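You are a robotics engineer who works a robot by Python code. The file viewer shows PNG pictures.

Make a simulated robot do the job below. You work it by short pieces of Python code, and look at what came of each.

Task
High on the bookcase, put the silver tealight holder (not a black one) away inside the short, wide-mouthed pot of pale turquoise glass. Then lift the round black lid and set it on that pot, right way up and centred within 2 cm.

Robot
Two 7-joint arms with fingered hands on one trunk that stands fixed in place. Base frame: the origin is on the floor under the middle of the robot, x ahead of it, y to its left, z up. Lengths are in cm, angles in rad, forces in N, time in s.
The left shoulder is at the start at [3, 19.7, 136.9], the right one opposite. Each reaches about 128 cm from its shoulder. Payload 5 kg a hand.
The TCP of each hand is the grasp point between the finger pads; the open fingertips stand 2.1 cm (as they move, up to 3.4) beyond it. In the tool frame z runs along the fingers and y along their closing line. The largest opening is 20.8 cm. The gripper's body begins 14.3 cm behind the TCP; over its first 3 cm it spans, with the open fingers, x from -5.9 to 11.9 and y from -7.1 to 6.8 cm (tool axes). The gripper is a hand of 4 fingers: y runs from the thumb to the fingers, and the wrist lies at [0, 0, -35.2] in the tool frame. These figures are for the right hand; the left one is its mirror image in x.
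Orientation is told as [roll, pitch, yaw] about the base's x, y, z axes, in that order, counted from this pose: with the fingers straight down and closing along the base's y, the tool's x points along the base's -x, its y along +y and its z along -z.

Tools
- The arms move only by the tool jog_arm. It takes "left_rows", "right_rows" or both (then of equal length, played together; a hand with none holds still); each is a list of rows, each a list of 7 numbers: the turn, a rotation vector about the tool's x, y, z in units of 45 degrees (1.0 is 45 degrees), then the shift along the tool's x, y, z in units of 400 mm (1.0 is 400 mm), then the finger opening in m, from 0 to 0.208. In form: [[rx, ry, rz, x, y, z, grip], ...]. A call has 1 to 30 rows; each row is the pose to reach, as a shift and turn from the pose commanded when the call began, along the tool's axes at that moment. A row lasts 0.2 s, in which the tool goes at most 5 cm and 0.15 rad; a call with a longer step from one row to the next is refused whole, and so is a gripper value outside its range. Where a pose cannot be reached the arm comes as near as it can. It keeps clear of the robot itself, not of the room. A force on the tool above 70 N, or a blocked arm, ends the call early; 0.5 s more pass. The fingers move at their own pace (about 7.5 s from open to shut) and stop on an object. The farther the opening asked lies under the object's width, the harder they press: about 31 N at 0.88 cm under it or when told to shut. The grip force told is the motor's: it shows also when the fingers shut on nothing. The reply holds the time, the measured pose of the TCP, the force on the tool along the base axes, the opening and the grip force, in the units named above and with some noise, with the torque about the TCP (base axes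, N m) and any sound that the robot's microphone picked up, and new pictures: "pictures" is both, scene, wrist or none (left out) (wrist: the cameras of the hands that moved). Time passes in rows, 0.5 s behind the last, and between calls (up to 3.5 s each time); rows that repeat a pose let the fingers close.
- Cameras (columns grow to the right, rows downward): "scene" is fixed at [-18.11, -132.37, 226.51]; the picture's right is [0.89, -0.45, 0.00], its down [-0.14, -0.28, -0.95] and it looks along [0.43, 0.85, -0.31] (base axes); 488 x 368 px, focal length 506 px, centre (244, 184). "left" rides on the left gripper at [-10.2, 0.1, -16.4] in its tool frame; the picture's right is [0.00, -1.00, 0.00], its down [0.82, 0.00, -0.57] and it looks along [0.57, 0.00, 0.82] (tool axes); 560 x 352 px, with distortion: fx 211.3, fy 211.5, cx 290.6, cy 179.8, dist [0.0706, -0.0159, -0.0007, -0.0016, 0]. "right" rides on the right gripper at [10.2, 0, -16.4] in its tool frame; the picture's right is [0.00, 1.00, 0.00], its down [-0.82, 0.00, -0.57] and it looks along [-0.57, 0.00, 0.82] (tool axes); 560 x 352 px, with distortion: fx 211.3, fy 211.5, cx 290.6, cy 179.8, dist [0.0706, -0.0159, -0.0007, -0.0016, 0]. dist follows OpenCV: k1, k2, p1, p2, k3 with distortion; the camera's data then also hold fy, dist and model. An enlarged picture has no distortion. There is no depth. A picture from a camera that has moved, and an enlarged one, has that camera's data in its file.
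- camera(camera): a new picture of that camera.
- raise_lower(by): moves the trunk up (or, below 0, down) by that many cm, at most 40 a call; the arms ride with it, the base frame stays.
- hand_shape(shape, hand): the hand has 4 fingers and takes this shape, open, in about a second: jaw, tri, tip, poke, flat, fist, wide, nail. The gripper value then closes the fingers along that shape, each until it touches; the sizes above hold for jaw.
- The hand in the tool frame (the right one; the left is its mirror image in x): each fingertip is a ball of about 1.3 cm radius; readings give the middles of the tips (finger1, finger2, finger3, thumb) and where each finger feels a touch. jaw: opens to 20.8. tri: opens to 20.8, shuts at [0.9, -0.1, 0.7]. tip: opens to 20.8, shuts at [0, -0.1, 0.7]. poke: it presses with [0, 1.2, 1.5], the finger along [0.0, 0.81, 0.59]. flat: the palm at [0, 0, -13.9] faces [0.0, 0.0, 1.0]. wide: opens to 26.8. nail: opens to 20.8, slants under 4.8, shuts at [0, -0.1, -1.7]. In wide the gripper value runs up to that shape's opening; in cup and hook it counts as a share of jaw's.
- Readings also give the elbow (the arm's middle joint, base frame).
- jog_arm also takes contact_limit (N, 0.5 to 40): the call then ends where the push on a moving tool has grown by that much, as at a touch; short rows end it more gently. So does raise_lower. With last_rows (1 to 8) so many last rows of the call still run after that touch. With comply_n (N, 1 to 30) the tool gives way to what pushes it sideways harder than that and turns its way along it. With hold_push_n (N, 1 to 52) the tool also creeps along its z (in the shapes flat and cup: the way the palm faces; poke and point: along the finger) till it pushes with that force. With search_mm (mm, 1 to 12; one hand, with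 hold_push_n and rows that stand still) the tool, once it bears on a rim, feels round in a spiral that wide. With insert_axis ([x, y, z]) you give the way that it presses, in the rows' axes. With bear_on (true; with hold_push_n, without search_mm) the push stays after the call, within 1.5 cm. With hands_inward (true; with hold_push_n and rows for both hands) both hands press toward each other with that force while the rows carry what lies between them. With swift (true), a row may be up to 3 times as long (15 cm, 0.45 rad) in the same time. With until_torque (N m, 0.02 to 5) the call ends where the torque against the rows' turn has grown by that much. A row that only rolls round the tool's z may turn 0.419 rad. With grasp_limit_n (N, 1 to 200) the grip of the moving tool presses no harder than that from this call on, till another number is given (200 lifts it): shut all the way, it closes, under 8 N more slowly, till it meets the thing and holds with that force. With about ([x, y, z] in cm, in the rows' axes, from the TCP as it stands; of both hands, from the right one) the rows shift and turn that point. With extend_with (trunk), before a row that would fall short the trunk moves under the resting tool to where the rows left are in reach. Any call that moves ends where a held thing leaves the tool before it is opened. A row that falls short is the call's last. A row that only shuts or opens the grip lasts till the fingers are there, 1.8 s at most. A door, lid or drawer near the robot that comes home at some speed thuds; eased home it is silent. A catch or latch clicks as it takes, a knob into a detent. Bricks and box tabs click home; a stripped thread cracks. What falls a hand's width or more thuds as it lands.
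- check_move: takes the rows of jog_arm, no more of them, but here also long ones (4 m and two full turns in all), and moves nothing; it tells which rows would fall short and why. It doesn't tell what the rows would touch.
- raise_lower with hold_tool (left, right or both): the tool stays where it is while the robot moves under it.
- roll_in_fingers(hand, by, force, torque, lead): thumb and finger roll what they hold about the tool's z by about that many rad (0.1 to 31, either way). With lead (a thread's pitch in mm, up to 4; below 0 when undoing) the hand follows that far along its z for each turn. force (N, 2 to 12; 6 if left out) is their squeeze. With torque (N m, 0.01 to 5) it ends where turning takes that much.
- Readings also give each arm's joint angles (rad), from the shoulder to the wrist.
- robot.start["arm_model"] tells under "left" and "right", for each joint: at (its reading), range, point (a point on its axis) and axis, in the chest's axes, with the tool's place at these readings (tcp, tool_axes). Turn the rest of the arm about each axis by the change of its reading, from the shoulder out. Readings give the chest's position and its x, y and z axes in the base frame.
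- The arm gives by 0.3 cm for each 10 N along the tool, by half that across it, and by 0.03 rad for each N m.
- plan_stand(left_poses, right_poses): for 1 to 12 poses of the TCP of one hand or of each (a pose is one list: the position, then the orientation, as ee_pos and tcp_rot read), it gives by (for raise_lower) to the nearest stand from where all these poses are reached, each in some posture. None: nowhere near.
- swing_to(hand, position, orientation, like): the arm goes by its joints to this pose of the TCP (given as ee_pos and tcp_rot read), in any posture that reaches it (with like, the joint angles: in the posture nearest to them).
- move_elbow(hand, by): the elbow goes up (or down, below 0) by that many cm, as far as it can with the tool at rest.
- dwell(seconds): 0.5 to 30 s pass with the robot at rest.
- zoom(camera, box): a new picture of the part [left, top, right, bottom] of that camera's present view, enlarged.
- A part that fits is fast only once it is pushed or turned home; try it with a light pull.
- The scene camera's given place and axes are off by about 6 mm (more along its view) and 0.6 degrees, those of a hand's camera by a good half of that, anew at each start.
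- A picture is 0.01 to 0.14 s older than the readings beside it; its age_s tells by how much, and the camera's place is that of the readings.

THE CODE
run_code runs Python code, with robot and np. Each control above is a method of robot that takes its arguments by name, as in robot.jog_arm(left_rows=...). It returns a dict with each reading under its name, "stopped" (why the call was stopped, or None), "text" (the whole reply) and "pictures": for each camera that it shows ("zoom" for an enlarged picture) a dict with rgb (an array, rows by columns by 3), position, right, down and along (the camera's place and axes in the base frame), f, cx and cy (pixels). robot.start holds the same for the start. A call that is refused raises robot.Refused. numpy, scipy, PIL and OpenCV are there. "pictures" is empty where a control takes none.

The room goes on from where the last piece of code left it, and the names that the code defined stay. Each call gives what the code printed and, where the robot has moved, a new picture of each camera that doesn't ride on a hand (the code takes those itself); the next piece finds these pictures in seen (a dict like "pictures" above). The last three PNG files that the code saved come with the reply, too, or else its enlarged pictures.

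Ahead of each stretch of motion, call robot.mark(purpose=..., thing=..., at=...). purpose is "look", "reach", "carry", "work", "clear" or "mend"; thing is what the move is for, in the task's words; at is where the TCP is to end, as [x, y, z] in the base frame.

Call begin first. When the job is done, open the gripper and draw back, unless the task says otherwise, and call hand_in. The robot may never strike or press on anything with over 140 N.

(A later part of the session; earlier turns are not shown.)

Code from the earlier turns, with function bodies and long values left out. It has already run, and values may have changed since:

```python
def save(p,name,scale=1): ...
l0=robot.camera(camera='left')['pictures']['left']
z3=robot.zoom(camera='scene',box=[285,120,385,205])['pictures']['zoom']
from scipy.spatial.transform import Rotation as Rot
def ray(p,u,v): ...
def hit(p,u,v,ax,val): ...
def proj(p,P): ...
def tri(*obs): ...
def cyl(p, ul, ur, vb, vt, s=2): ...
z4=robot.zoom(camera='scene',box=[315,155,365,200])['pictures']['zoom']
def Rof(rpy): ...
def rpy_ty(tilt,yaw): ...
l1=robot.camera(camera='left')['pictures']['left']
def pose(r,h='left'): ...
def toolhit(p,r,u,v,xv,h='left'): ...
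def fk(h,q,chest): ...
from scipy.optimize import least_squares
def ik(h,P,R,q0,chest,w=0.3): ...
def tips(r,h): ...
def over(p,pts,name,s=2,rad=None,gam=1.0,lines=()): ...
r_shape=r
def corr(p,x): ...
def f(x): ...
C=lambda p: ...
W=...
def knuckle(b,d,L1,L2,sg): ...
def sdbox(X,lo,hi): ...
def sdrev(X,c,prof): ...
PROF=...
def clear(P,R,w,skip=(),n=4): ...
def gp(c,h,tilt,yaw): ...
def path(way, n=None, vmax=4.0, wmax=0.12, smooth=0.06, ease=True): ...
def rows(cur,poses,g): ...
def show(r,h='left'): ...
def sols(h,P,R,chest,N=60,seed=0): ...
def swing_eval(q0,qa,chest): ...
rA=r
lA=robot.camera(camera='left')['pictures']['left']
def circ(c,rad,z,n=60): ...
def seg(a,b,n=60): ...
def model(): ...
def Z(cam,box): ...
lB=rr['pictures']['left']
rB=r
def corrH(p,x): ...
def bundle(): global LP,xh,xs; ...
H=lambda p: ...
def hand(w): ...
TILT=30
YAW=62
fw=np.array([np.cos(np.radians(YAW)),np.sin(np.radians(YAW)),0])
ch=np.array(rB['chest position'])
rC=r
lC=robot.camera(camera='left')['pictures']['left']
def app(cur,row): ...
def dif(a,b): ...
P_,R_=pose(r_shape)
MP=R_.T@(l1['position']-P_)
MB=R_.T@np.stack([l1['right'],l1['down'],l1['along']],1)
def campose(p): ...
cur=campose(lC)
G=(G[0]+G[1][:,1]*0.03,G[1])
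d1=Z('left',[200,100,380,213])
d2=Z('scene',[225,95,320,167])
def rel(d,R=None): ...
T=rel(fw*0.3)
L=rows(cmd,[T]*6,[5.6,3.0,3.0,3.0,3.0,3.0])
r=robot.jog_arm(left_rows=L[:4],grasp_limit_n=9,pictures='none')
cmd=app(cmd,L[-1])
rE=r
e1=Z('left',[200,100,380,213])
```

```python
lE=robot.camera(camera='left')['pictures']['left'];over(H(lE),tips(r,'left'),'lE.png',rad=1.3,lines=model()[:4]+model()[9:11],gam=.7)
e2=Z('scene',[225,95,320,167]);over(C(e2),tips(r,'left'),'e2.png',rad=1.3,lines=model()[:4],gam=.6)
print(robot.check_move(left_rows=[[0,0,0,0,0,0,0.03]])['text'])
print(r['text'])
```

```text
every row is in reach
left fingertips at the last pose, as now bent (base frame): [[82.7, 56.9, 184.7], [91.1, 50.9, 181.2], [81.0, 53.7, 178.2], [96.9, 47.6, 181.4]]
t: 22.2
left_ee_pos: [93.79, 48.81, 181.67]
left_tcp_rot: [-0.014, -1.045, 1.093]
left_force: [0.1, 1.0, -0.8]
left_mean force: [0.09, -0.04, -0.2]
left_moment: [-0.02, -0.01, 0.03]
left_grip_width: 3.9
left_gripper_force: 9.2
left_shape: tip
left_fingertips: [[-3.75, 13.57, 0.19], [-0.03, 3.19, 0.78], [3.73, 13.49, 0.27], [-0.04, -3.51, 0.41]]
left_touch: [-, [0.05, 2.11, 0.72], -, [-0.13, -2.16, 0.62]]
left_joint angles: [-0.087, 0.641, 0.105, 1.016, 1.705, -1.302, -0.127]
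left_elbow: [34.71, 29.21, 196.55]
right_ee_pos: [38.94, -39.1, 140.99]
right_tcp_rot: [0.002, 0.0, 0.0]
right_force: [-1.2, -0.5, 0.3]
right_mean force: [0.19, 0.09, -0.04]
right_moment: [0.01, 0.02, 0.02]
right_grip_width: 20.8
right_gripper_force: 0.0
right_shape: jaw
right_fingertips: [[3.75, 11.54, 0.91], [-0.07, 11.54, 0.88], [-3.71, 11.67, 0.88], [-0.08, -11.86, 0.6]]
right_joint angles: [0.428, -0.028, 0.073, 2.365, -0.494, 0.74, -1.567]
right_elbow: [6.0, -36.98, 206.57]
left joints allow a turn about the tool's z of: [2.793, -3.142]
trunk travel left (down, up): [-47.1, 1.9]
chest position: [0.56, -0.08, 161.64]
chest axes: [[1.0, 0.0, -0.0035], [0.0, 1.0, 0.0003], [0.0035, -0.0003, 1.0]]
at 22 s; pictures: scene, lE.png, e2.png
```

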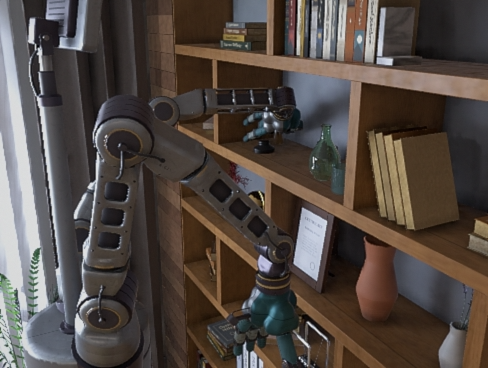

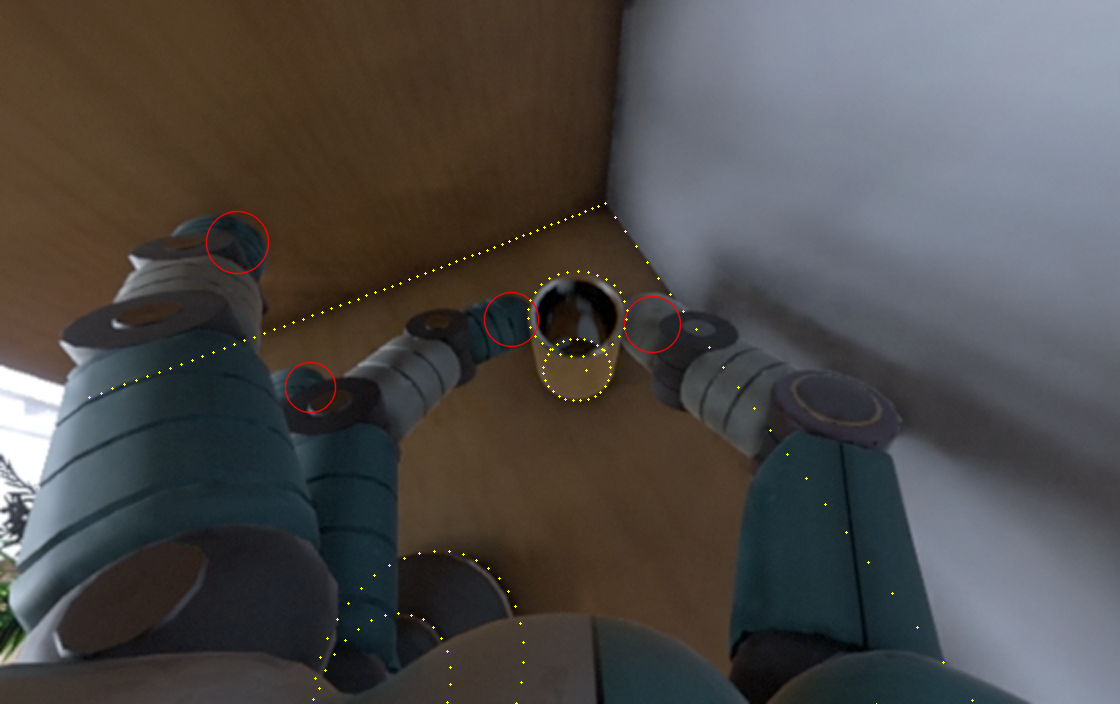

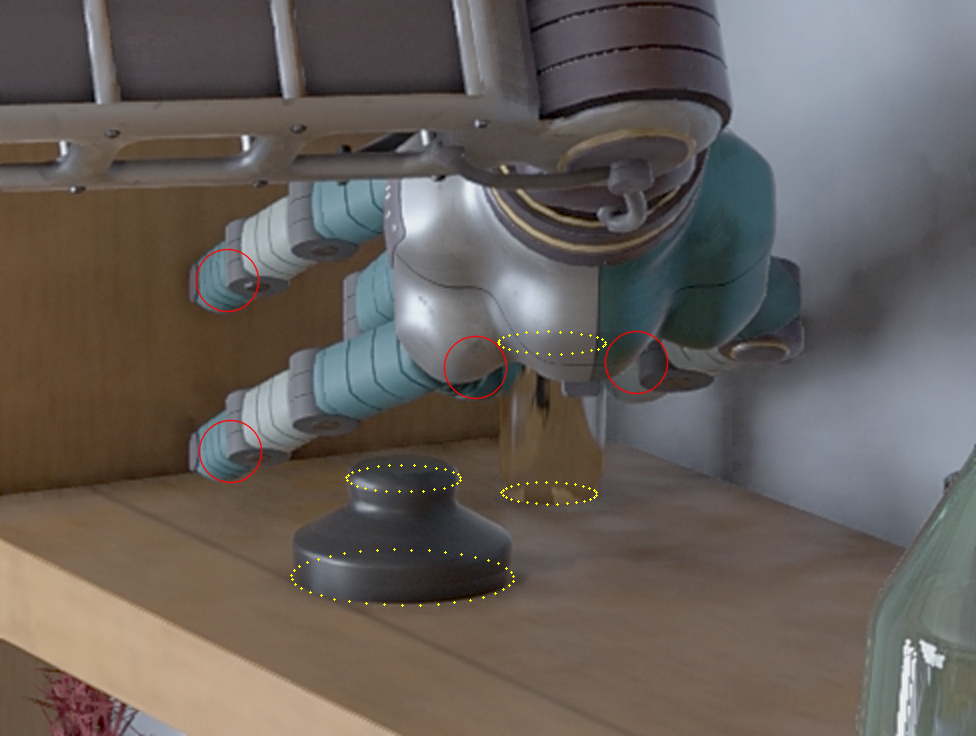

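```python
for n,u,v,xv in [('mid distal',437,323,-1.4),('mid middle',328,403,-1.5),('up distal',185,246,-5.1),('up middle',147,313,-5.2),('th distal',698,326,-1.6),('th mid',835,403,-1.9),('th mid outer',902,425,-1.7)]:
    print(n,toolhit(H(lE),rE,u/2,v/2,xv))
def hand(w):
    S=[]
    def chain(n,x,pts,rs):
        for i in range(len(pts)-1):
            for t in np.linspace(0,1,6):
                p=np.array(pts[i])*(1-t)+np.array(pts[i+1])*t;S.append((n,x,p[0],p[1],rs[i]*(1-t)+rs[i+1]*t))
    j=np.clip((6.6-w)/2.7,0,1)
    for n,x in(('up',-3.7),('low',3.7)): chain(n,x,[(4.2,-14.05),(9.9-.5*j,-8.5+.4*j),(13.4-1.4*j,-4.5+1.0*j),(16.2-2.7*j,-1.7+1.95*j)],[2.3,1.7,1.5,1.4])
    k=max((w-6.6)/14.2,0)
    chain('mid',0,[(4.2,-14.05),(8.15+.6*k-.75*j,-7.1+.3*j),(6.8+4.3*k-1.25*j,-2.1),(w/2+1.3,.8)],[2.2,1.7,1.5,1.3])
    chain('th',0,[(-4.6,-13.5),(-8.25-.7*k+.7*j,-7.6+.3*j),(-5.9-5.6*k+1.15*j,-2.6),(-w/2-1.5,.6)],[2.3,1.9,1.6,1.5])
    for x in(-3.5,0,3.5):
        for y in(-4.4,0,4.1):
            for z in(-16.7,-19.5):S.append(('body',x,y,z,2.7))
    S.append(('cam',-10.7,0,-17.5,1.9))
    for z in(-25,-30,-35.2):S.append(('wrist',0,0,z,4.8))
    S+=HELD
    return [s[0] for s in S],np.array([s[1:4] for s in S]),np.array([s[4] for s in S])
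Pg,Rg=cmd
dn=Rg.T@[0,0,-1.];pin=np.array([0,0,.67])
HELD=[('held',*(pin+dn*d),2.2) for d in(1.2,2.3,3.4)]
for y in(5,10,15,20,25,30):print('put',y,clear(*gp(W['pot'],9.4,30,y),3.9,skip=['pot'],n=3),clear(*gp(W['pot'],9.4,30,y),5.2,skip=['pot'],n=2),clear(*gp(W['pot'],14.2,30,y),3.9,n=4))
```

```text
mid distal [-1.4   5.65 -1.97]
mid middle [-1.5   7.45 -6.98]
up distal [-5.1  11.85 -3.92]
up middle [-5.2   9.47 -8.22]
th distal [-1.6  -4.77 -2.39]
th mid [-1.9  -7.57 -7.3 ]
th mid outer [-1.7  -9.12 -7.97]
put 5 [(-1.1, 'bot', 'up'), (0.4, 'Rd', 'th'), (3.8, 'shelf', 'held')] [(0.1, 'Rd', 'th'), (0.1, 'bot', 'up')] [(-0.7, 'bot', 'up'), (0.4, 'Rd', 'th'), (0.6, 'pot', 'held'), (1.4, 'ceil', 'cam')]
put 10 [(-0.1, 'Rd', 'th'), (-0.1, 'bot', 'up'), (3.8, 'shelf', 'held')] [(-0.5, 'Rd', 'th'), (1.1, 'bot', 'up')] [(-0.1, 'Rd', 'th'), (0.5, 'bot', 'up'), (0.6, 'pot', 'held'), (1.4, 'ceil', 'cam')]
put 15 [(-0.5, 'Rd', 'th'), (1.0, 'bot', 'up'), (3.8, 'shelf', 'held')] [(-0.9, 'Rd', 'th'), (2.2, 'bot', 'up')] [(-0.5, 'Rd', 'th'), (0.6, 'pot', 'held'), (1.3, 'ceil', 'cam'), (1.6, 'bot', 'up')]
put 20 [(-0.9, 'Rd', 'th'), (2.0, 'bot', 'up'), (3.8, 'shelf', 'held')] [(-1.3, 'Rd', 'th'), (3.3, 'bot', 'up')] [(-0.9, 'Rd', 'th'), (0.6, 'pot', 'held'), (1.2, 'ceil', 'cam'), (2.8, 'bot', 'up')]
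put 25 [(-1.2, 'Rd', 'th'), (3.0, 'bot', 'up'), (3.8, 'shelf', 'held')] [(-1.6, 'Rd', 'th'), (3.8, 'shelf', 'held')] [(-1.2, 'Rd', 'th'), (0.6, 'pot', 'held'), (1.0, 'ceil', 'cam'), (4.0, 'bot', 'up')]
put 30 [(-2.0, 'Rd', 'body'), (3.8, 'shelf', 'held'), (4.0, 'bot', 'up')] [(-2.0, 'Rd', 'body'), (3.8, 'shelf', 'held')] [(-2.0, 'Rd', 'body'), (0.6, 'pot', 'held'), (1.0, 'ceil', 'cam'), (5.1, 'bot', 'up')]
at 22 s; pictures: none, as the robot has not moved
```

```python
def wp(x,y,z,t,yaw):return np.array([x,y,z],float),Rof(rpy_ty(t,yaw))
F=wp(68,-15,190.6,30,15)
way=[cmd,(cmd[0]+[-0.5,-0.1,2.5],cmd[1]),wp(87,47,186,30,55),wp(77,41,188.5,30,42),wp(70,27,190,30,28),wp(68,8,190.6,30,19),F]
pl=path(way,n=30,smooth=0.025)
q=np.array(rE['left_joint angles']);prev=cmd
for P,R in pl:
    q,e=ik('left',P,R,q,ch,w=.05);pts=fk('left',q,ch)[2]
    print(P,round(np.linalg.norm(P-prev[0]),1),clear(P,R,3.9,n=3),pts[3]);prev=(P,R)
L=rows(cmd,pl,3.0);print(robot.check_move(left_rows=L)['text'])
```

```text
[ 93.53  48.8  181.87] 0.2 [(-4.2, 'hold', 'held'), (0.0, 'shelf', 'held'), (1.4, 'L', 'up')] [ 35.28  28.74 196.31]
[ 93.23  48.73 182.55] 0.7 [(-3.9, 'hold', 'held'), (0.7, 'shelf', 'held'), (1.5, 'L', 'up')] [ 34.94  28.79 196.62]
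[ 92.6   48.56 183.54] 1.2 [(-3.3, 'hold', 'held'), (1.5, 'L', 'up'), (1.7, 'shelf', 'held')] [ 34.13  28.99 197.29]
[ 91.29  48.21 184.52] 1.7 [(-1.9, 'hold', 'held'), (1.6, 'L', 'up'), (2.7, 'shelf', 'held')] [ 32.31  29.6  198.65]
[ 89.15  47.57 185.33] 2.4 [(0.3, 'hold', 'held'), (1.8, 'L', 'up'), (3.5, 'shelf', 'held')] [ 29.24  30.64 200.6 ]
[ 86.46  46.53 186.11] 3.0 [(2.3, 'L', 'up'), (2.9, 'ceil', 'wrist'), (3.1, 'hold', 'held')] [ 25.4   31.74 202.62]
[ 83.67  44.99 186.83] 3.3 [(2.7, 'lid', 'held'), (3.3, 'L', 'up'), (4.2, 'ceil', 'wrist')] [ 21.41  32.64 204.29]
[ 80.91  43.34 187.52] 3.3 [(1.7, 'lid', 'held'), (3.9, 'ceil', 'cam'), (4.4, 'L', 'up')] [ 17.53  33.36 205.54]
[ 78.26  41.58 188.18] 3.2 [(2.2, 'lid', 'held'), (3.2, 'ceil', 'cam'), (5.6, 'L', 'up')] [ 13.85  33.92 206.41]
[ 76.21  39.22 188.66] 3.2 [(2.9, 'ceil', 'cam'), (3.3, 'lid', 'held'), (6.8, 'shelf', 'held')] [ 11.11  34.19 206.9 ]
[ 74.68  36.36 189.  ] 3.3 [(3.5, 'ceil', 'cam'), (5.0, 'lid', 'held'), (7.2, 'shelf', 'held')] [  9.23  34.29 207.16]
[ 73.22  33.43 189.31] 3.3 [(4.5, 'ceil', 'cam'), (7.4, 'lid', 'held'), (7.5, 'shelf', 'held')] [  7.6   34.38 207.32]
[ 71.76  30.5  189.62] 3.3 [(5.8, 'ceil', 'cam'), (7.8, 'shelf', 'held'), (10.0, 'lid', 'held')] [  6.11  34.48 207.41]
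[ 70.46  27.52 189.91] 3.3 [(7.1, 'ceil', 'cam'), (8.1, 'shelf', 'held'), (12.5, 'lid', 'held')] [  5.03  34.54 207.45]
[ 69.75  24.36 190.08] 3.2 [(7.8, 'ceil', 'cam'), (8.3, 'shelf', 'held'), (15.0, 'lid', 'held')] [  5.05  34.37 207.5 ]
[ 69.38  21.1  190.19] 3.3 [(8.2, 'ceil', 'cam'), (8.4, 'shelf', 'held'), (15.6, 'bot', 'th')] [  5.76  34.   207.58]
[ 69.04  17.83 190.29] 3.3 [(8.5, 'shelf', 'held'), (8.6, 'ceil', 'cam'), (14.0, 'bot', 'th')] [  6.64  33.54 207.67]
[ 68.69  14.56 190.39] 3.3 [(8.6, 'shelf', 'held'), (9.0, 'ceil', 'cam'), (11.9, 'bot', 'th')] [  7.65  32.98 207.75]
[ 68.35  11.29 190.49] 3.3 [(8.7, 'shelf', 'held'), (9.4, 'ceil', 'cam'), (10.2, 'bot', 'th')] [  8.77  32.29 207.82]
[ 68.08   8.02 190.57] 3.3 [(8.9, 'shelf', 'held'), (9.0, 'bot', 'th'), (9.8, 'ceil', 'cam')] [ 10.13  31.41 207.86]
[ 68.     4.74 190.6 ] 3.3 [(7.7, 'bot', 'held'), (8.9, 'shelf', 'held'), (9.9, 'ceil', 'cam')] [ 11.92  30.17 207.86]
[ 68.     1.45 190.6 ] 3.3 [(6.7, 'bot', 'held'), (8.9, 'shelf', 'held'), (9.9, 'ceil', 'cam')] [ 13.84  28.65 207.77]
[ 68.    -1.84 190.6 ] 3.3 [(6.4, 'bot', 'held'), (8.9, 'shelf', 'held'), (9.9, 'ceil', 'cam')] [ 15.7   26.92 207.61]
[ 68.    -5.13 190.6 ] 3.3 [(7.0, 'bot', 'held'), (8.2, 'pot', 'th'), (8.9, 'shelf', 'held')] [ 17.45  24.99 207.36]
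[ 68.    -8.15 190.6 ] 3.0 [(6.6, 'pot', 'held'), (8.1, 'bot', 'held'), (8.3, 'Rd', 'th')] [ 18.95  23.05 207.05]
[ 68.   -10.61 190.6 ] 2.5 [(5.5, 'pot', 'held'), (6.5, 'Rd', 'th'), (8.9, 'shelf', 'held')] [ 20.08  21.37 206.73]
[ 68.   -12.53 190.6 ] 1.9 [(4.9, 'pot', 'held'), (5.4, 'Rd', 'th'), (8.9, 'shelf', 'held')] [ 20.9   20.   206.44]
[ 68.  -13.9 190.6] 1.4 [(4.6, 'Rd', 'th'), (4.7, 'pot', 'held'), (8.9, 'shelf', 'held')] [ 21.46  18.99 206.22]
[ 68.   -14.73 190.6 ] 0.8 [(4.1, 'Rd', 'th'), (4.7, 'pot', 'held'), (8.9, 'shelf', 'held')] [ 21.77  18.37 206.07]
[ 68.  -15.  190.6] 0.3 [(4.0, 'Rd', 'th'), (4.7, 'pot', 'held'), (8.9, 'shelf', 'held')] [ 21.88  18.17 206.02]
every row is in reach
left fingertips at the last pose, as now bent (base frame): [[66.5, -1.5, 193.7], [67.8, -11.7, 190.2], [62.9, -2.5, 187.3], [69.3, -18.3, 190.4]]
at 22 s; pictures: scene
```

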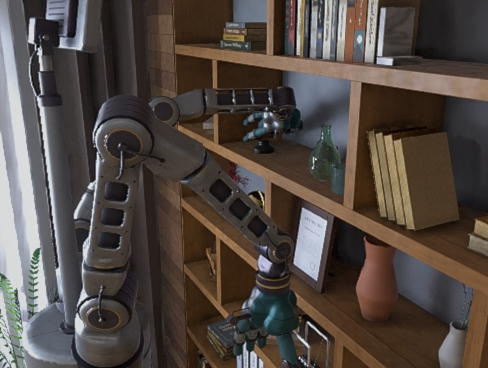

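```python
PROF.pop('hold',None)
way[-1]=F=wp(69,-14.5,190.6,30,15)
pl=path(way,n=30,smooth=0.025);L=rows(cmd,pl,3.0);print(clear(*F,3.9))
robot.mark(purpose='carry',thing='silver tealight holder',at=[77.8,-14.2,185.7])
r=robot.jog_arm(left_rows=L,pictures='none');show(r);cmd=app(cmd,L[-1]);rF=r
lF=robot.camera(camera='left')['pictures']['left'];M=model();over(H(lF),tips(r,'left'),'lF.png',rad=1.3,lines=M[4:8]+[M[11],M[13]],gam=.7)
f2=Z('scene',[270,90,390,200]);over(C(f2),tips(r,'left'),'f2.png',rad=1.3,lines=M[4:8],gam=.6)
f1=Z('left',[215,60,405,180]);over(H(f1),[],'f1.png',gam=.6)
```

```text
[(3.5, 'Rd', 'th'), (3.8, 'pot', 'held'), (8.8, 'shelf', 'held'), (9.1, 'ceil', 'cam')]
stopped None t 29.4
  ee_pos [69.2, -14.38, 190.52]
  tcp_rot [0.007, -1.05, 0.257]
  force [-0.2, 0.4, -0.6]
  moment [-0.01, -0.01, -0.03]
  grip_width 3.89
  gripper_force 9.2
  fingertips [[-3.66, 12.43, 0.59], [-0.03, 3.19, 0.78], [3.76, 12.44, 0.57], [0.0, -3.45, 0.53]]
  joint angles [-0.618, 0.463, 0.52, 1.534, 1.721, -1.464, -0.021]
  elbow [21.8, 18.79, 205.82]
  left_touch [None, [0.08, 2.24, 0.75], None, [-0.11, -2.21, 0.57]]
  left joints allow a turn about the tool's z of [2.967, -2.967]
  chest [0.52, -0.23, 161.72]
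at 29 s; pictures: scene, lF.png, f2.png, f1.png
```

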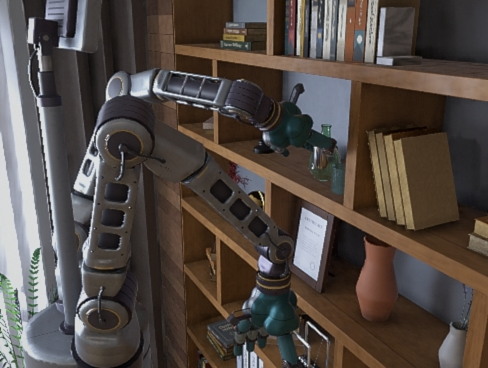

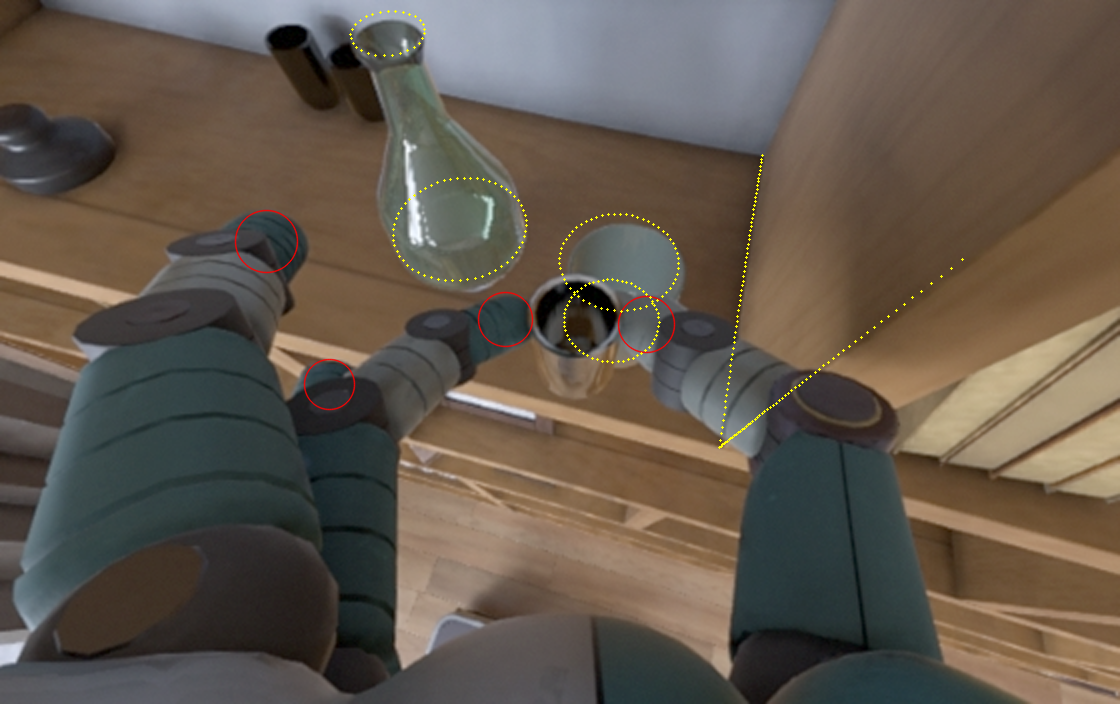

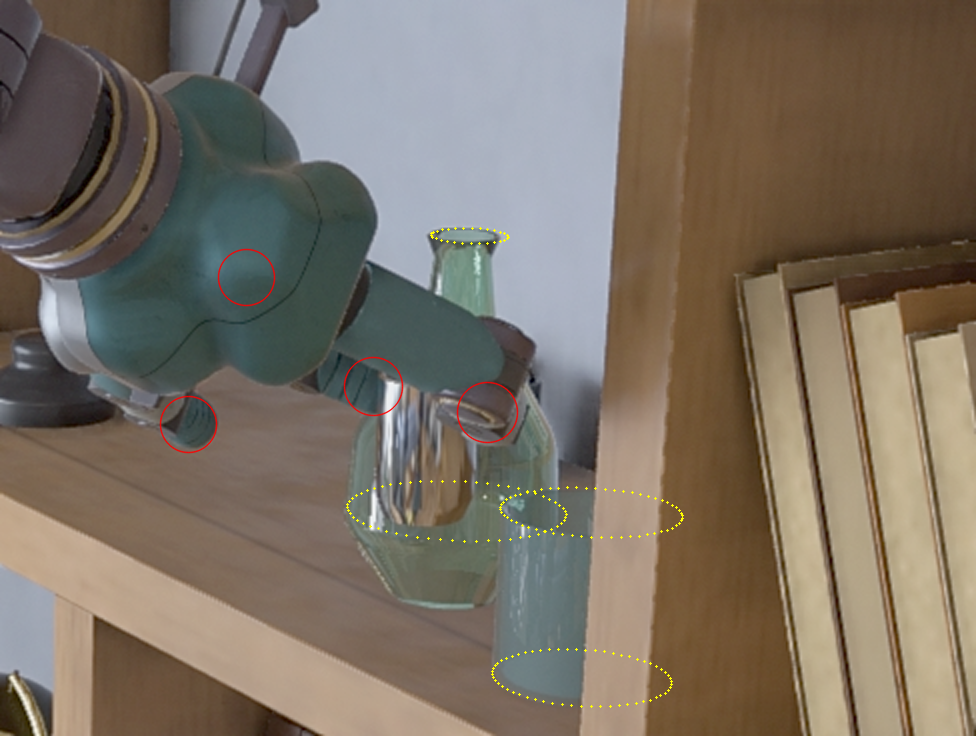

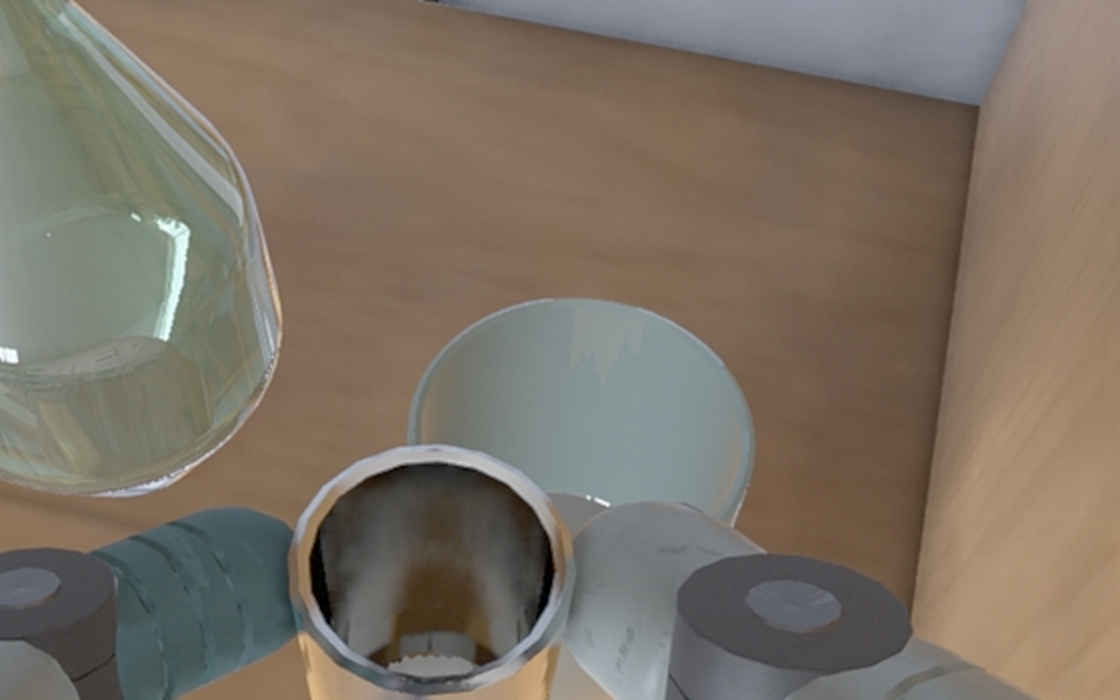

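```python
f3=Z('left',[140,0,290,94]);over(f3,[],'f3.png',gam=.7)
f4=Z('left',[370,60,560,230]);over(f4,[],'f4.png',gam=.9)
f5=Z('scene',[300,135,365,184]);over(C(f5),tips(rF,'left'),'f5.png',rad=1.3,gam=.6)
def rimfit(obs,sil=(),x0=(78.5,-15,4,183.8)):
    def f(x):
        e=[]
        for p,u,v in obs:
            uv=proj(p,circ(x[:2],x[2],x[3],1441));o=np.array(p['position']);d=np.linalg.norm(uv-[u/2,v/2],axis=1);i=d.argmin()
            t=uv[min(i+1,1440)]-uv[max(i-1,0)];t/=np.linalg.norm(t);w_=np.array([u/2,v/2])-uv[i]
            e.append((t[0]*w_[1]-t[1]*w_[0])/p['f']*((np.r_[x[:2],x[3]]-o)@p['along']))
        for p,u,v in sil:
            o,d=ray(p,u/2,v/2);d2=d[:2]/np.linalg.norm(d[:2]);w_=x[:2]-o[:2];e.append(abs(d2[0]*w_[1]-d2[1]*w_[0])-x[2])
        return e
    s=least_squares(f,x0,diff_step=1e-4);return s.x,s.fun
rimF=[(409,430),(425,372),(470,324),(520,303),(570,297),(620,304),(680,330),(725,372),(750,420),(755,455)]
rimS=[(357,180),(500,135),(580,133),(410,224),(490,242),(575,251)];silS=[(356,200),(345,400),(336,560)]
print(rimfit([(H(f1),*p) for p in rimF]+[(C(z4),*p) for p in rimS],[(C(z4),*p) for p in silS]))
print('divider',hit(H(f1),979/2,106/2,2,W['ZS']),hit(H(f1),913/2,610/2,2,W['ZS']))
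print(campose(f1)[0],cmd[0],pose(rF)[0])
```

```text
(array([ 78.06, -15.54,   3.89, 184.09]), array([ 0.03,  0.02,  0.04,  0.02, -0.  , -0.04, -0.07, -0.07,  0.02,  0.09, -0.03,  0.  ,  0.06,  0.01, -0.01,  0.01, -0.03, -0.02, -0.01]))
divider [101.75 -25.48 175.89] [ 80.61 -25.55 175.89]
[ 69.33 -14.5  190.57] [ 69.  -14.5 190.6] [ 69.2  -14.38 190.52]
at 29 s; pictures: f3.png, f4.png, f5.png
```

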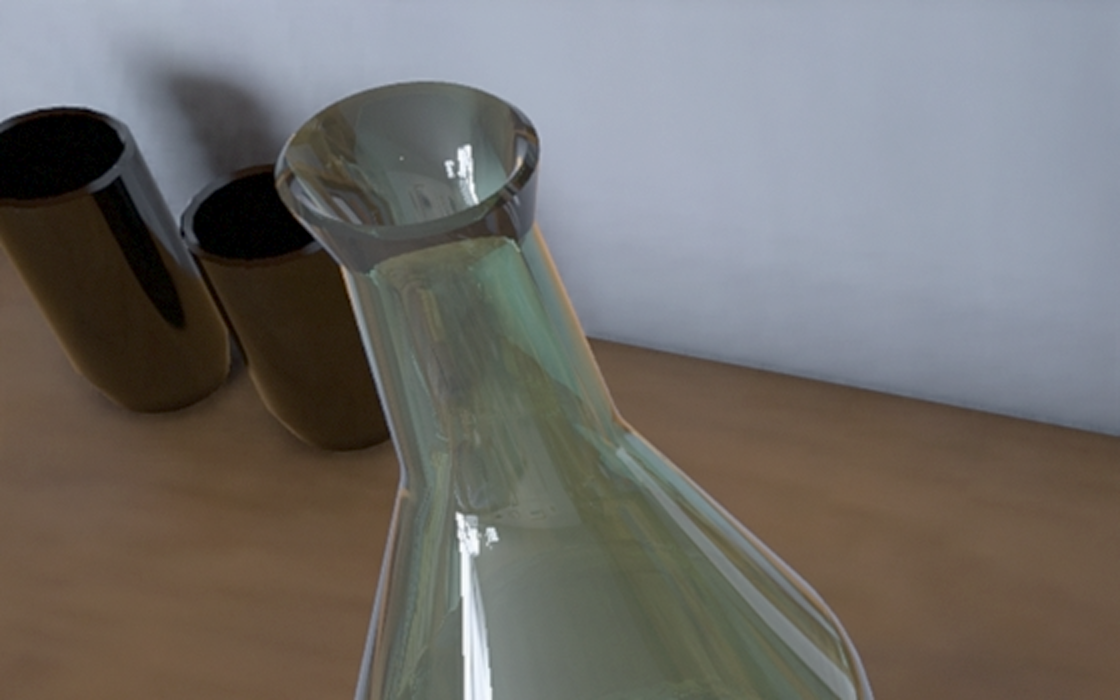

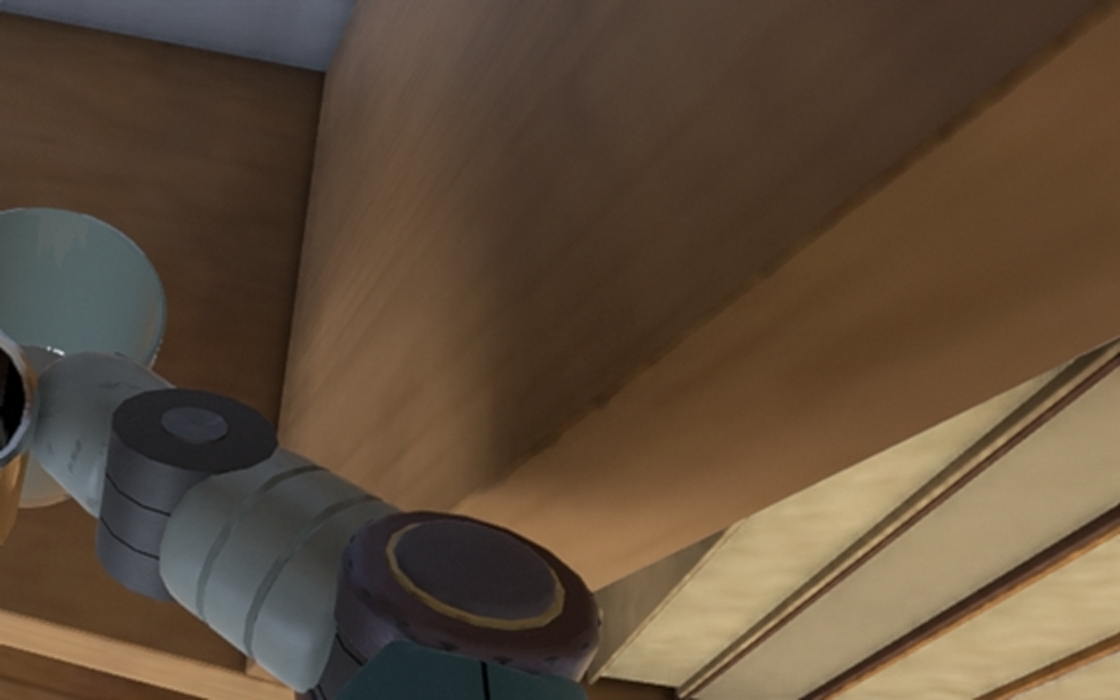

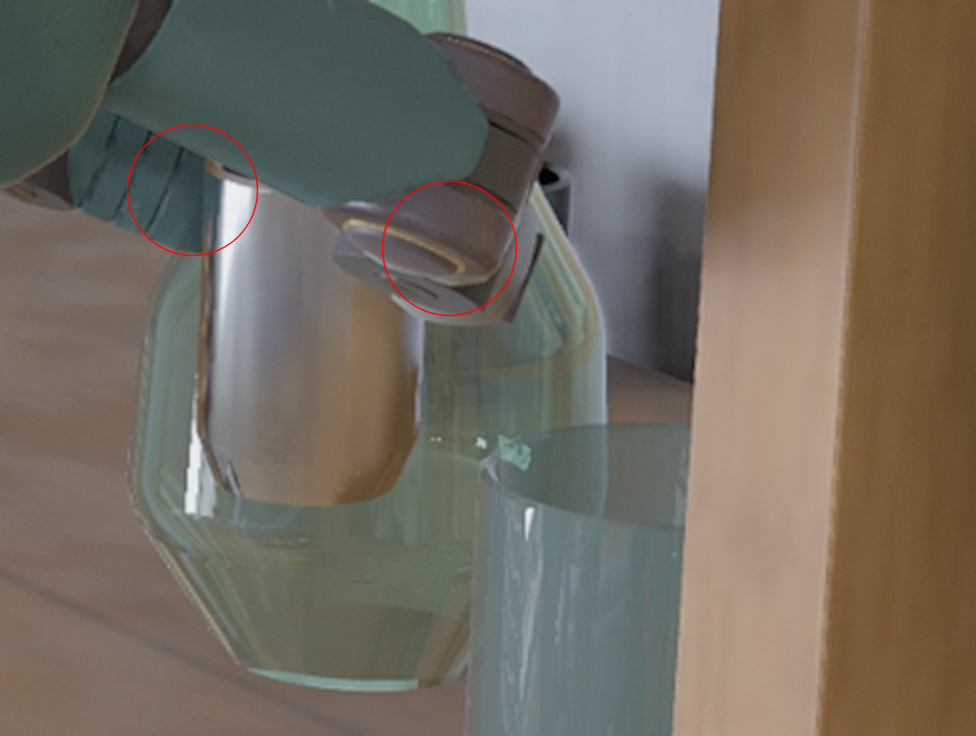

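```python
bt,e=tri((H(f3),408/2,160/2),(C(z3),413/2,45/2));print(bt,e)
W.update(pot=np.array([78.06,-15.54]),YR=-25.53,bot=bt[:2],XF=70.2)
# bottle profile from scene silhouette (left side)
pr=[]
for u,v in [(318,508),(275,445),(260,410),(272,305),(300,255),(357,168),(375,68),(367,46)]:
    o,d=ray(C(z3),u/2,v/2);t=(bt[:2]-o[:2])@d[:2]/(d[:2]@d[:2]);X=o+d*t;pr.append((round(float(np.linalg.norm(X[:2]-bt[:2])),2),round(float(X[2]-W['ZS']),2)))
print(pr);pr=[]
for u,v in [(536,400),(533,312),(500,240),(455,165),(451,68),(461,46)]:
    o,d=ray(C(z3),u/2,v/2);t=(bt[:2]-o[:2])@d[:2]/(d[:2]@d[:2]);X=o+d*t;pr.append((round(float(np.linalg.norm(X[:2]-bt[:2])),2),round(float(X[2]-W['ZS']),2)))
print(pr)
print('div front edge',hit(H(f4),600/2,403/2,0,70.45),hit(H(f4),1060/2,45/2,0,70.45),hit(H(f4),247/2,672/2,2,W['ZS']))
# held holder
Pc,Rc=campose(f1);top=hit(H(f1),432/2,570/2,2,Pc[2]-0.33+0.95);print('held top',top,Rc.T@(top-Pc))
for u,v in [(311,478),(320,180)]:
    o,d=ray(C(f5),u/2,v/2);t=(top[:2]-o[:2])@d[:2]/(d[:2]@d[:2]);print(o+d*t)
for n,u,v,xv in [('up distal',215,242,-5.1),('up middle',157,313,-5.2),('th mid',833,402,-1.9),('th mid outer',898,425,-1.6)]:
    print(n,toolhit(H(lF),rF,u/2,v/2,xv))
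```

```text
[ 80.82  -1.53 194.09] [0.07, 0.07]
[(2.74, -0.05), (4.49, 2.45), (5.11, 3.84), (4.81, 8.04), (3.82, 10.03), (1.82, 13.48), (1.31, 17.34), (1.65, 18.17)]
[(5.33, 4.7), (5.03, 8.16), (3.65, 10.9), (1.83, 13.72), (1.5, 17.42), (1.83, 18.27)]
div front edge [ 70.45 -25.83 194.63] [ 70.45 -25.79 201.52] [ 70.28 -25.61 175.89]
held top [ 69.51 -14.48 191.19] [-0.63 -0.02 -0.16]
[ 69.7  -14.62 184.96]
[ 69.63 -14.57 191.05]
up distal [-5.1  10.92 -3.5 ]
up middle [-5.2   8.97 -8.12]
th mid [-1.9  -7.74 -7.19]
th mid outer [-1.6  -9.32 -7.79]
at 29 s; pictures: none, as the robot has not moved
```

```python
def toolhit2(p,u,v,xv):
    P,R=campose(p);o,d=ray(H(p),u/2,v/2);o=R.T@(o-P);d=R.T@d;return o+d*(xv-o[0])/d[0]
for p,u,v,xv in[(lF,833,402,-1.9),(lF,898,425,-1.6),(f4,475,568,-1.9),(f4,600,625,-1.6),(lE,902,425,-1.6),(lB,936,435,-1.6)]:print(toolhit2(p,u,v,xv))
W['YR']=-25.62
PROF['bot']=[(2.8,0),(4.55,2.45),(5.25,4.2),(4.95,8.1),(1.85,13.6),(1.42,17.4),(1.75,18.2)];PROF['pot']=[(3.9,0),(3.9,8.2)]
ZR=184.09
def idle_arc():
    S=[]
    for x in(-3.7,3.7):
        for pts in([(9.9,-8.5),(13.4,-4.5),(16.2,-1.7)],[(9.65,-8.35),(12.6,-4.2),(14.9,-.6)],[(9.45,-8.2),(11.85,-3.9),(13.5,.25)],[(9,-8.1),(10.9,-3.5),(12.4,.6)]):
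            for i in range(2):
                for t in np.linspace(0,1,4):
                    p=np.array(pts[i])*(1-t)+np.array(pts[i+1])*t;S.append((x,p[0],p[1],1.6-.15*(i+t)))
    S=np.array(S);return S[:,:3],S[:,3]
IA,IR=idle_arc()
th=np.linspace(0,2*np.pi,24,endpoint=False)
KN=np.array([[x,-7.85+1.65*np.cos(a),-7.35+1.65*np.sin(a)] for x in(-1.7,1.7) for a in th])
R30=Rof(rpy_ty(30,0));dn=R30.T@[0,0,-1.];fwd=R30.T@[1.,0,0]
HP=np.array([pin+dn*d+rr*(np.cos(a)*fwd+np.sin(a)*np.array([0,1,0])) for d,rr in[(0,2.17),(1,2.17),(1.5,2.17),(2,2.17),(2.5,2.17),(3,2.17),(3.5,2.17),(4.2,2.17),(5.42,1.65)] for a in th])
def mk(dx,dy,z,tilt,yaw,roll=0):
    R=Rot.from_euler('ZX',[yaw,roll],degrees=True).as_matrix()@Rof(rpy_ty(tilt,0));return np.r_[W['pot']+[dx,dy],z]-R@pin,R
def fine(P,R):
    o={}
    o['div']=((KN@R.T+P)[:,1]-W['YR']).min()
    o['bot']=(sdrev(IA@R.T+P,W['bot'],PROF['bot'])-IR).min()
    Y=HP@R.T+P;rr=np.linalg.norm(Y[:,:2]-W['pot'],axis=1)
    o['wall']=np.where(Y[:,2]<ZR,3.68-rr,np.hypot(np.maximum(abs(rr-3.79)-.1,0),Y[:,2]-ZR)).min()
    T=np.array([[0,3.3,.78],[0,-3.55,.55]])@R.T+P;o['rim']=(np.hypot(np.linalg.norm(T[:,:2]-W['pot'],axis=1)-3.79,T[:,2]-ZR)-[1.3,1.5]).min()
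    o['drop']=Y[:,2].min()-W['ZS']-0.4
    o['cam']=sdbox((P+R@[-10.7,0,-17.5])[None],[W['XF'],-200,W['ZC']],[110,200,W['ZC']+5])[0]-1.9
    return {k:round(float(v),2) for k,v in o.items()}
import itertools
for tilt,roll in[(30,0),(26,0),(22,0),(18,0),(22,-5),(18,-5)]:
    best=[]
    for dx,dy,yaw in itertools.product(np.arange(-1.6,0.1,.2),np.arange(0,1.5,.1),range(6,24,2)):
        o=fine(*mk(dx,dy,ZR+1.7,tilt,yaw,roll));best.append((min(o['div'],o['bot'],o['wall']),round(float(dx),1),round(float(dy),1),yaw,o))
    print(tilt,roll,max(best,key=lambda b:b[0]))
```

```text
[-1.9  -7.49 -7.38]
[-1.6  -9.04 -7.98]
[-1.9  -7.67 -7.16]
[-1.6  -9.07 -7.99]
[-1.6  -9.15 -7.98]
[-1.6  -9.8  -8.34]
30 0 (0.26, -0.8, 0.9, 10, {'div': 0.26, 'bot': 0.34, 'wall': 0.31, 'rim': 0.44, 'drop': 4.08, 'cam': 5.93})
26 0 (0.33, -1.0, 0.8, 8, {'div': 0.37, 'bot': 0.41, 'wall': 0.33, 'rim': 0.43, 'drop': 3.98, 'cam': 7.3})
22 0 (0.42, -0.8, 0.9, 8, {'div': 0.45, 'bot': 0.42, 'wall': 0.43, 'rim': 0.45, 'drop': 3.9, 'cam': 8.54})
18 0 (0.36, -1.0, 0.9, 8, {'div': 0.44, 'bot': 0.37, 'wall': 0.36, 'rim': 0.47, 'drop': 3.86, 'cam': 10.06})
22 -5 (0.38, -1.0, 0.9, 10, {'div': 0.38, 'bot': 0.5, 'wall': 0.42, 'rim': 0.2, 'drop': 3.88, 'cam': 8.81})
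18 -5 (0.43, -1.2, 0.8, 8, {'div': 0.45, 'bot': 0.51, 'wall': 0.43, 'rim': 0.19, 'drop': 3.85, 'cam': 10.35})
at 29 s; pictures: none, as the robot has not moved
```

```python
cur=campose(f1)
OV=mk(-0.85,0.9,ZR+6.1,24,8.5)
pl=path([cur,mk(-5,1.0,ZR+6.4,26,10),OV],n=12)
for P,R in pl[::2]+path([OV,mk(-0.85,0.9,ZR+1.5,24,8.5)],n=6,ease=False):print(P,fine(P,R))
L=rows(cur,pl,3.0);print(robot.check_move(left_rows=L)['text'])
```

```text
[ 69.47 -14.51 190.58] {'div': 0.02, 'bot': 9.22, 'wall': 2.69, 'rim': 5.75, 'drop': 8.52, 'cam': 8.69}
[ 70.56 -14.56 190.65] {'div': 0.12, 'bot': 7.81, 'wall': 1.61, 'rim': 5.41, 'drop': 8.58, 'cam': 8.18}
[ 71.93 -14.62 190.74] {'div': 0.27, 'bot': 6.04, 'wall': 1.01, 'rim': 5.14, 'drop': 8.65, 'cam': 7.53}
[ 73.47 -14.67 190.71] {'div': 0.35, 'bot': 4.3, 'wall': 0.89, 'rim': 4.9, 'drop': 8.6, 'cam': 6.57}
[ 75.12 -14.7  190.58] {'div': 0.37, 'bot': 2.58, 'wall': 0.66, 'rim': 4.79, 'drop': 8.46, 'cam': 5.45}
[ 76.43 -14.73 190.48] {'div': 0.39, 'bot': 1.24, 'wall': 1.16, 'rim': 4.76, 'drop': 8.35, 'cam': 4.65}
[ 76.6  -14.73 189.7 ] {'div': 0.4, 'bot': 1.28, 'wall': 1.01, 'rim': 4.0, 'drop': 7.57, 'cam': 5.04}
[ 76.6  -14.73 188.93] {'div': 0.4, 'bot': 1.19, 'wall': 0.57, 'rim': 3.25, 'drop': 6.8, 'cam': 5.59}
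[ 76.6  -14.73 188.16] {'div': 0.4, 'bot': 0.89, 'wall': 0.46, 'rim': 2.5, 'drop': 6.04, 'cam': 6.16}
[ 76.6  -14.73 187.4 ] {'div': 0.4, 'bot': 0.8, 'wall': 0.43, 'rim': 1.74, 'drop': 5.27, 'cam': 6.77}
[ 76.6  -14.73 186.63] {'div': 0.4, 'bot': 0.74, 'wall': 0.41, 'rim': 0.99, 'drop': 4.5, 'cam': 7.4}
[ 76.6  -14.73 185.86] {'div': 0.4, 'bot': 0.39, 'wall': 0.36, 'rim': 0.26, 'drop': 3.74, 'cam': 8.05}
every row is in reach
left fingertips at the last pose, as now bent (base frame): [[76.5, -2.1, 193.6], [76.5, -11.5, 190.2], [73.5, -2.5, 186.8], [77.2, -18.0, 190.3]]
at 29 s; pictures: scene
```

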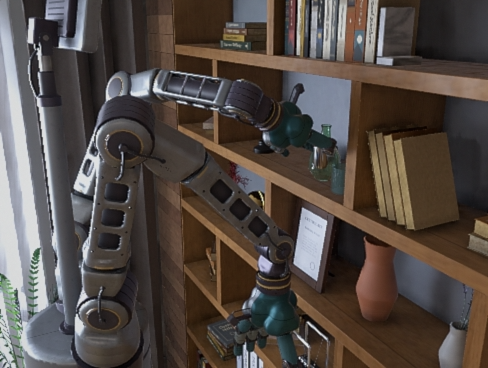

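```python
pl=path([cur,mk(-4.5,1.3,ZR+6.5,25,9),OV],n=12);L=rows(cur,pl,3.0)
robot.mark(purpose='carry',thing='silver tealight holder',at=[76.6,-14.7,185.9])
r=robot.jog_arm(left_rows=L,contact_limit=4,pictures='none');show(r);cmd=app(cmd,L[-1]);rG=r
def model():
    Z_=W['ZS']
    return [circ(W['pot'],3.89,ZR),circ(W['pot'],3.85,Z_),circ(W['bot'],1.75,Z_+18.2,30),circ(W['bot'],5.25,Z_+4.2),seg([W['XF'],W['YR'],Z_],[W['XB'],W['YR'],Z_]),seg([70.45,W['YR'],Z_],[70.45,W['YR'],Z_+22])]
lG=robot.camera(camera='left')['pictures']['left'];over(H(lG),[],'lG.png',rad=1.3,lines=model(),gam=.7)
g2=Z('scene',[295,120,385,198]);over(C(g2),tips(r,'left'),'g2.png',rad=1.3,lines=model()[:3],gam=.6)
g1=Z('left',[205,110,385,223]);over(H(g1),[],'g1.png',gam=.7,lines=model()[:2])
print(campose(g1)[0],OV[0],fine(*campose(g1)))
```

```text
stopped None t 33.0
  ee_pos [76.32, -14.77, 190.44]
  tcp_rot [-0.012, -1.146, 0.158]
  force [0.1, -0.1, -1.6]
  moment [0.01, 0.01, -0.03]
  grip_width 3.89
  gripper_force 8.6
  fingertips [[-3.66, 12.43, 0.59], [-0.03, 3.19, 0.78], [3.76, 12.44, 0.57], [0.0, -3.45, 0.53]]
  joint angles [-0.539, 0.464, 0.492, 1.571, 1.588, -1.253, -0.033]
  elbow [23.31, 20.13, 205.15]
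  left_touch [None, [0.09, 2.2, 0.72], None, [-0.18, -2.21, 0.62]]
  left joints allow a turn about the tool's z of [2.967, -2.967]
  chest [0.55, -0.23, 161.72]
[ 76.38 -14.81 190.65] [ 76.6  -14.73 190.46] {'div': 0.33, 'bot': 1.24, 'wall': 1.3, 'rim': 4.92, 'drop': 8.52, 'cam': 4.55}
at 33 s; pictures: scene, lG.png, g2.png, g1.png
```

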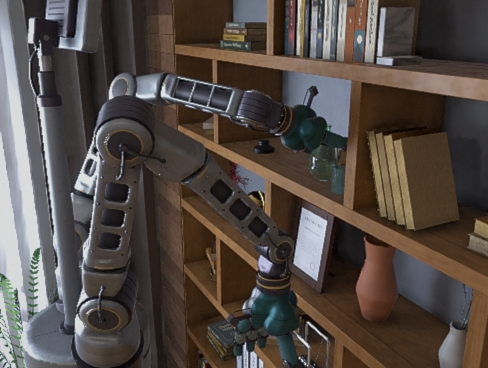

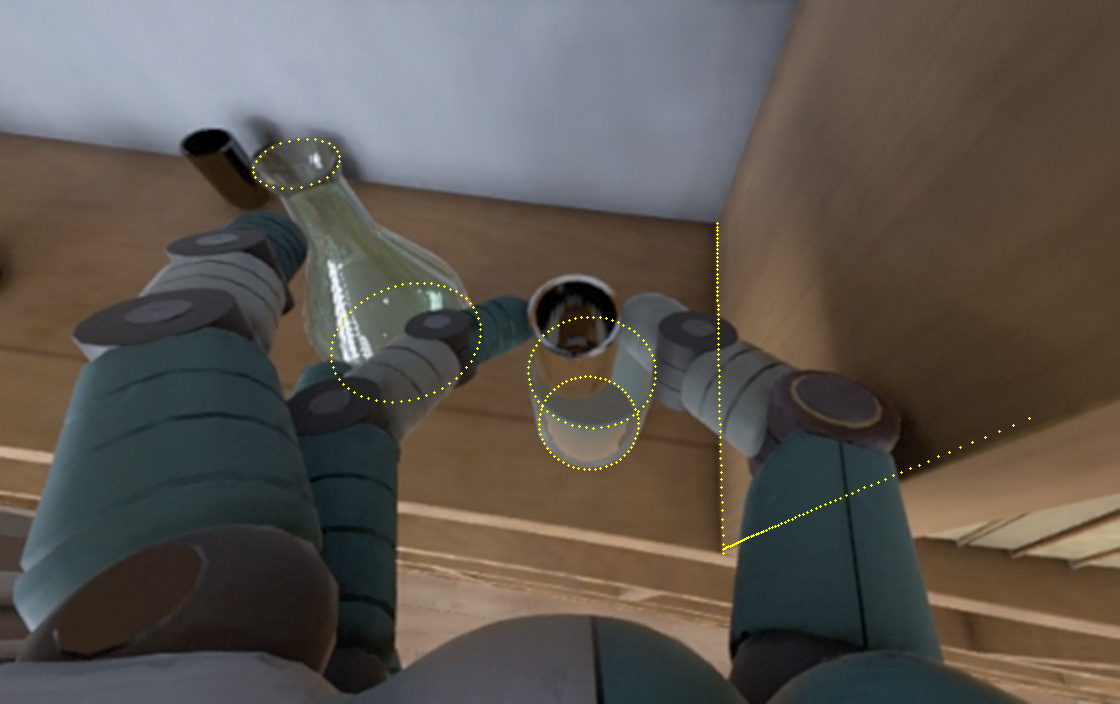

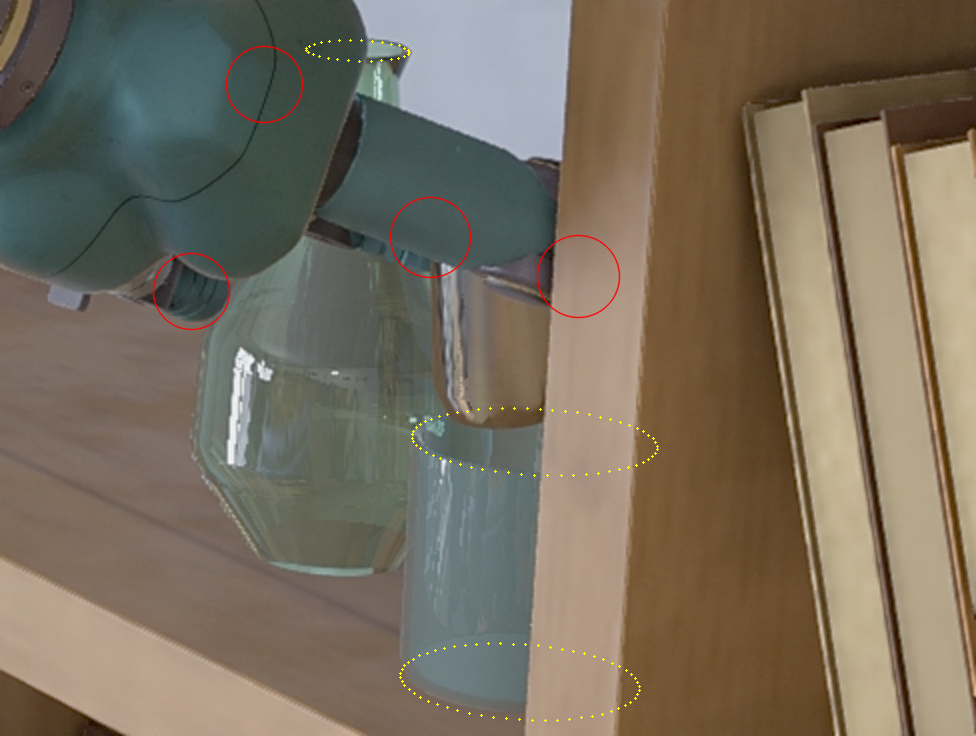

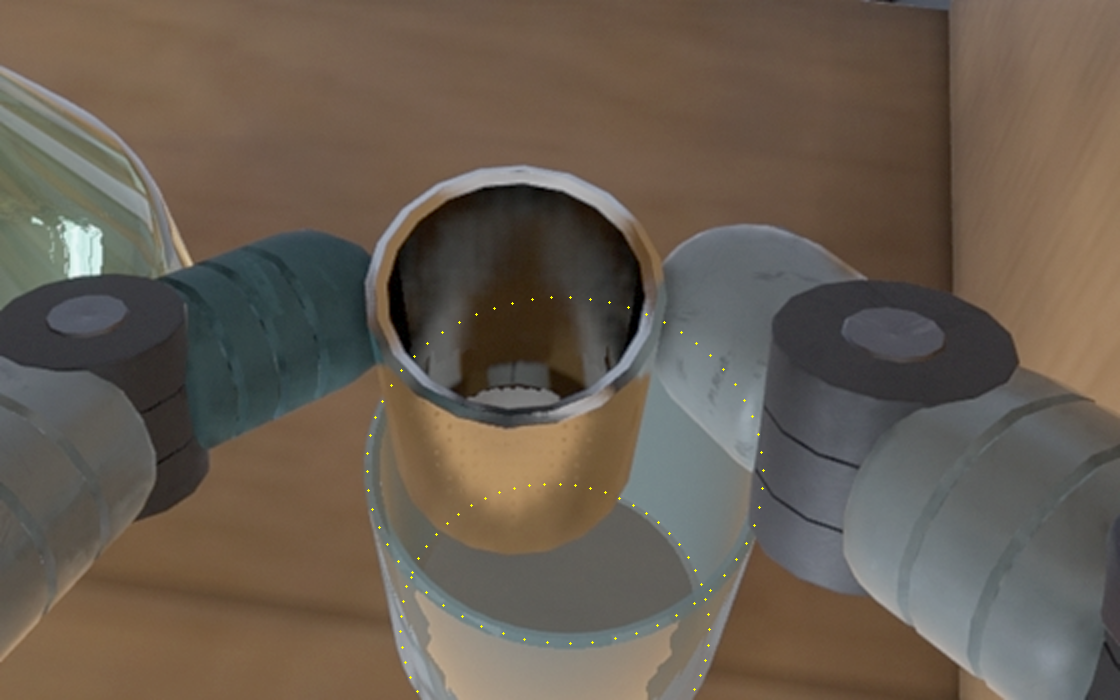

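```python
T=rel([0.15,0.03,-4.65]);L=rows(cmd,path([cmd,T],n=8),3.0)
r=robot.jog_arm(left_rows=L,contact_limit=2.5,pictures='none');show(r);rH=r
if r['stopped'] is None:cmd=app(cmd,L[-1])
lH=robot.camera(camera='left')['pictures']['left'];over(H(lH),[],'lH.png',rad=1.3,lines=model(),gam=.7)
h2=Z('scene',[295,120,385,198]);over(C(h2),tips(r,'left'),'h2.png',rad=1.3,lines=model()[:3],gam=.6)
h1=Z('left',[205,110,385,223]);over(H(h1),[],'h1.png',gam=.7,lines=model()[:2])
print(campose(h1)[0],cmd[0],fine(*campose(h1)))
```

```text
stopped None t 35.4
  ee_pos [76.5, -14.72, 185.87]
  tcp_rot [-0.013, -1.149, 0.157]
  force [-0.9, 0.0, 0.1]
  moment [0.0, -0.01, -0.02]
  grip_width 3.93
  gripper_force 9.0
  fingertips [[-3.72, 12.51, 0.59], [-0.03, 3.19, 0.78], [3.76, 12.39, 0.67], [0.06, -3.47, 0.48]]
  joint angles [-0.527, 0.473, 0.473, 1.662, 1.541, -1.222, 0.072]
  elbow [23.88, 20.23, 205.19]
  left_touch [None, [0.11, 2.14, 0.78], None, [-0.11, -2.18, 0.59]]
  left joints allow a turn about the tool's z of [2.967, -2.793]
  chest [0.55, -0.23, 161.72]
[ 76.64 -14.87 185.87] [ 76.42 -14.72 185.86] {'div': 0.29, 'bot': 0.3, 'wall': 0.5, 'rim': 0.2, 'drop': 3.75, 'cam': 8.01}
at 35 s; pictures: scene, lH.png, h2.png, h1.png
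```

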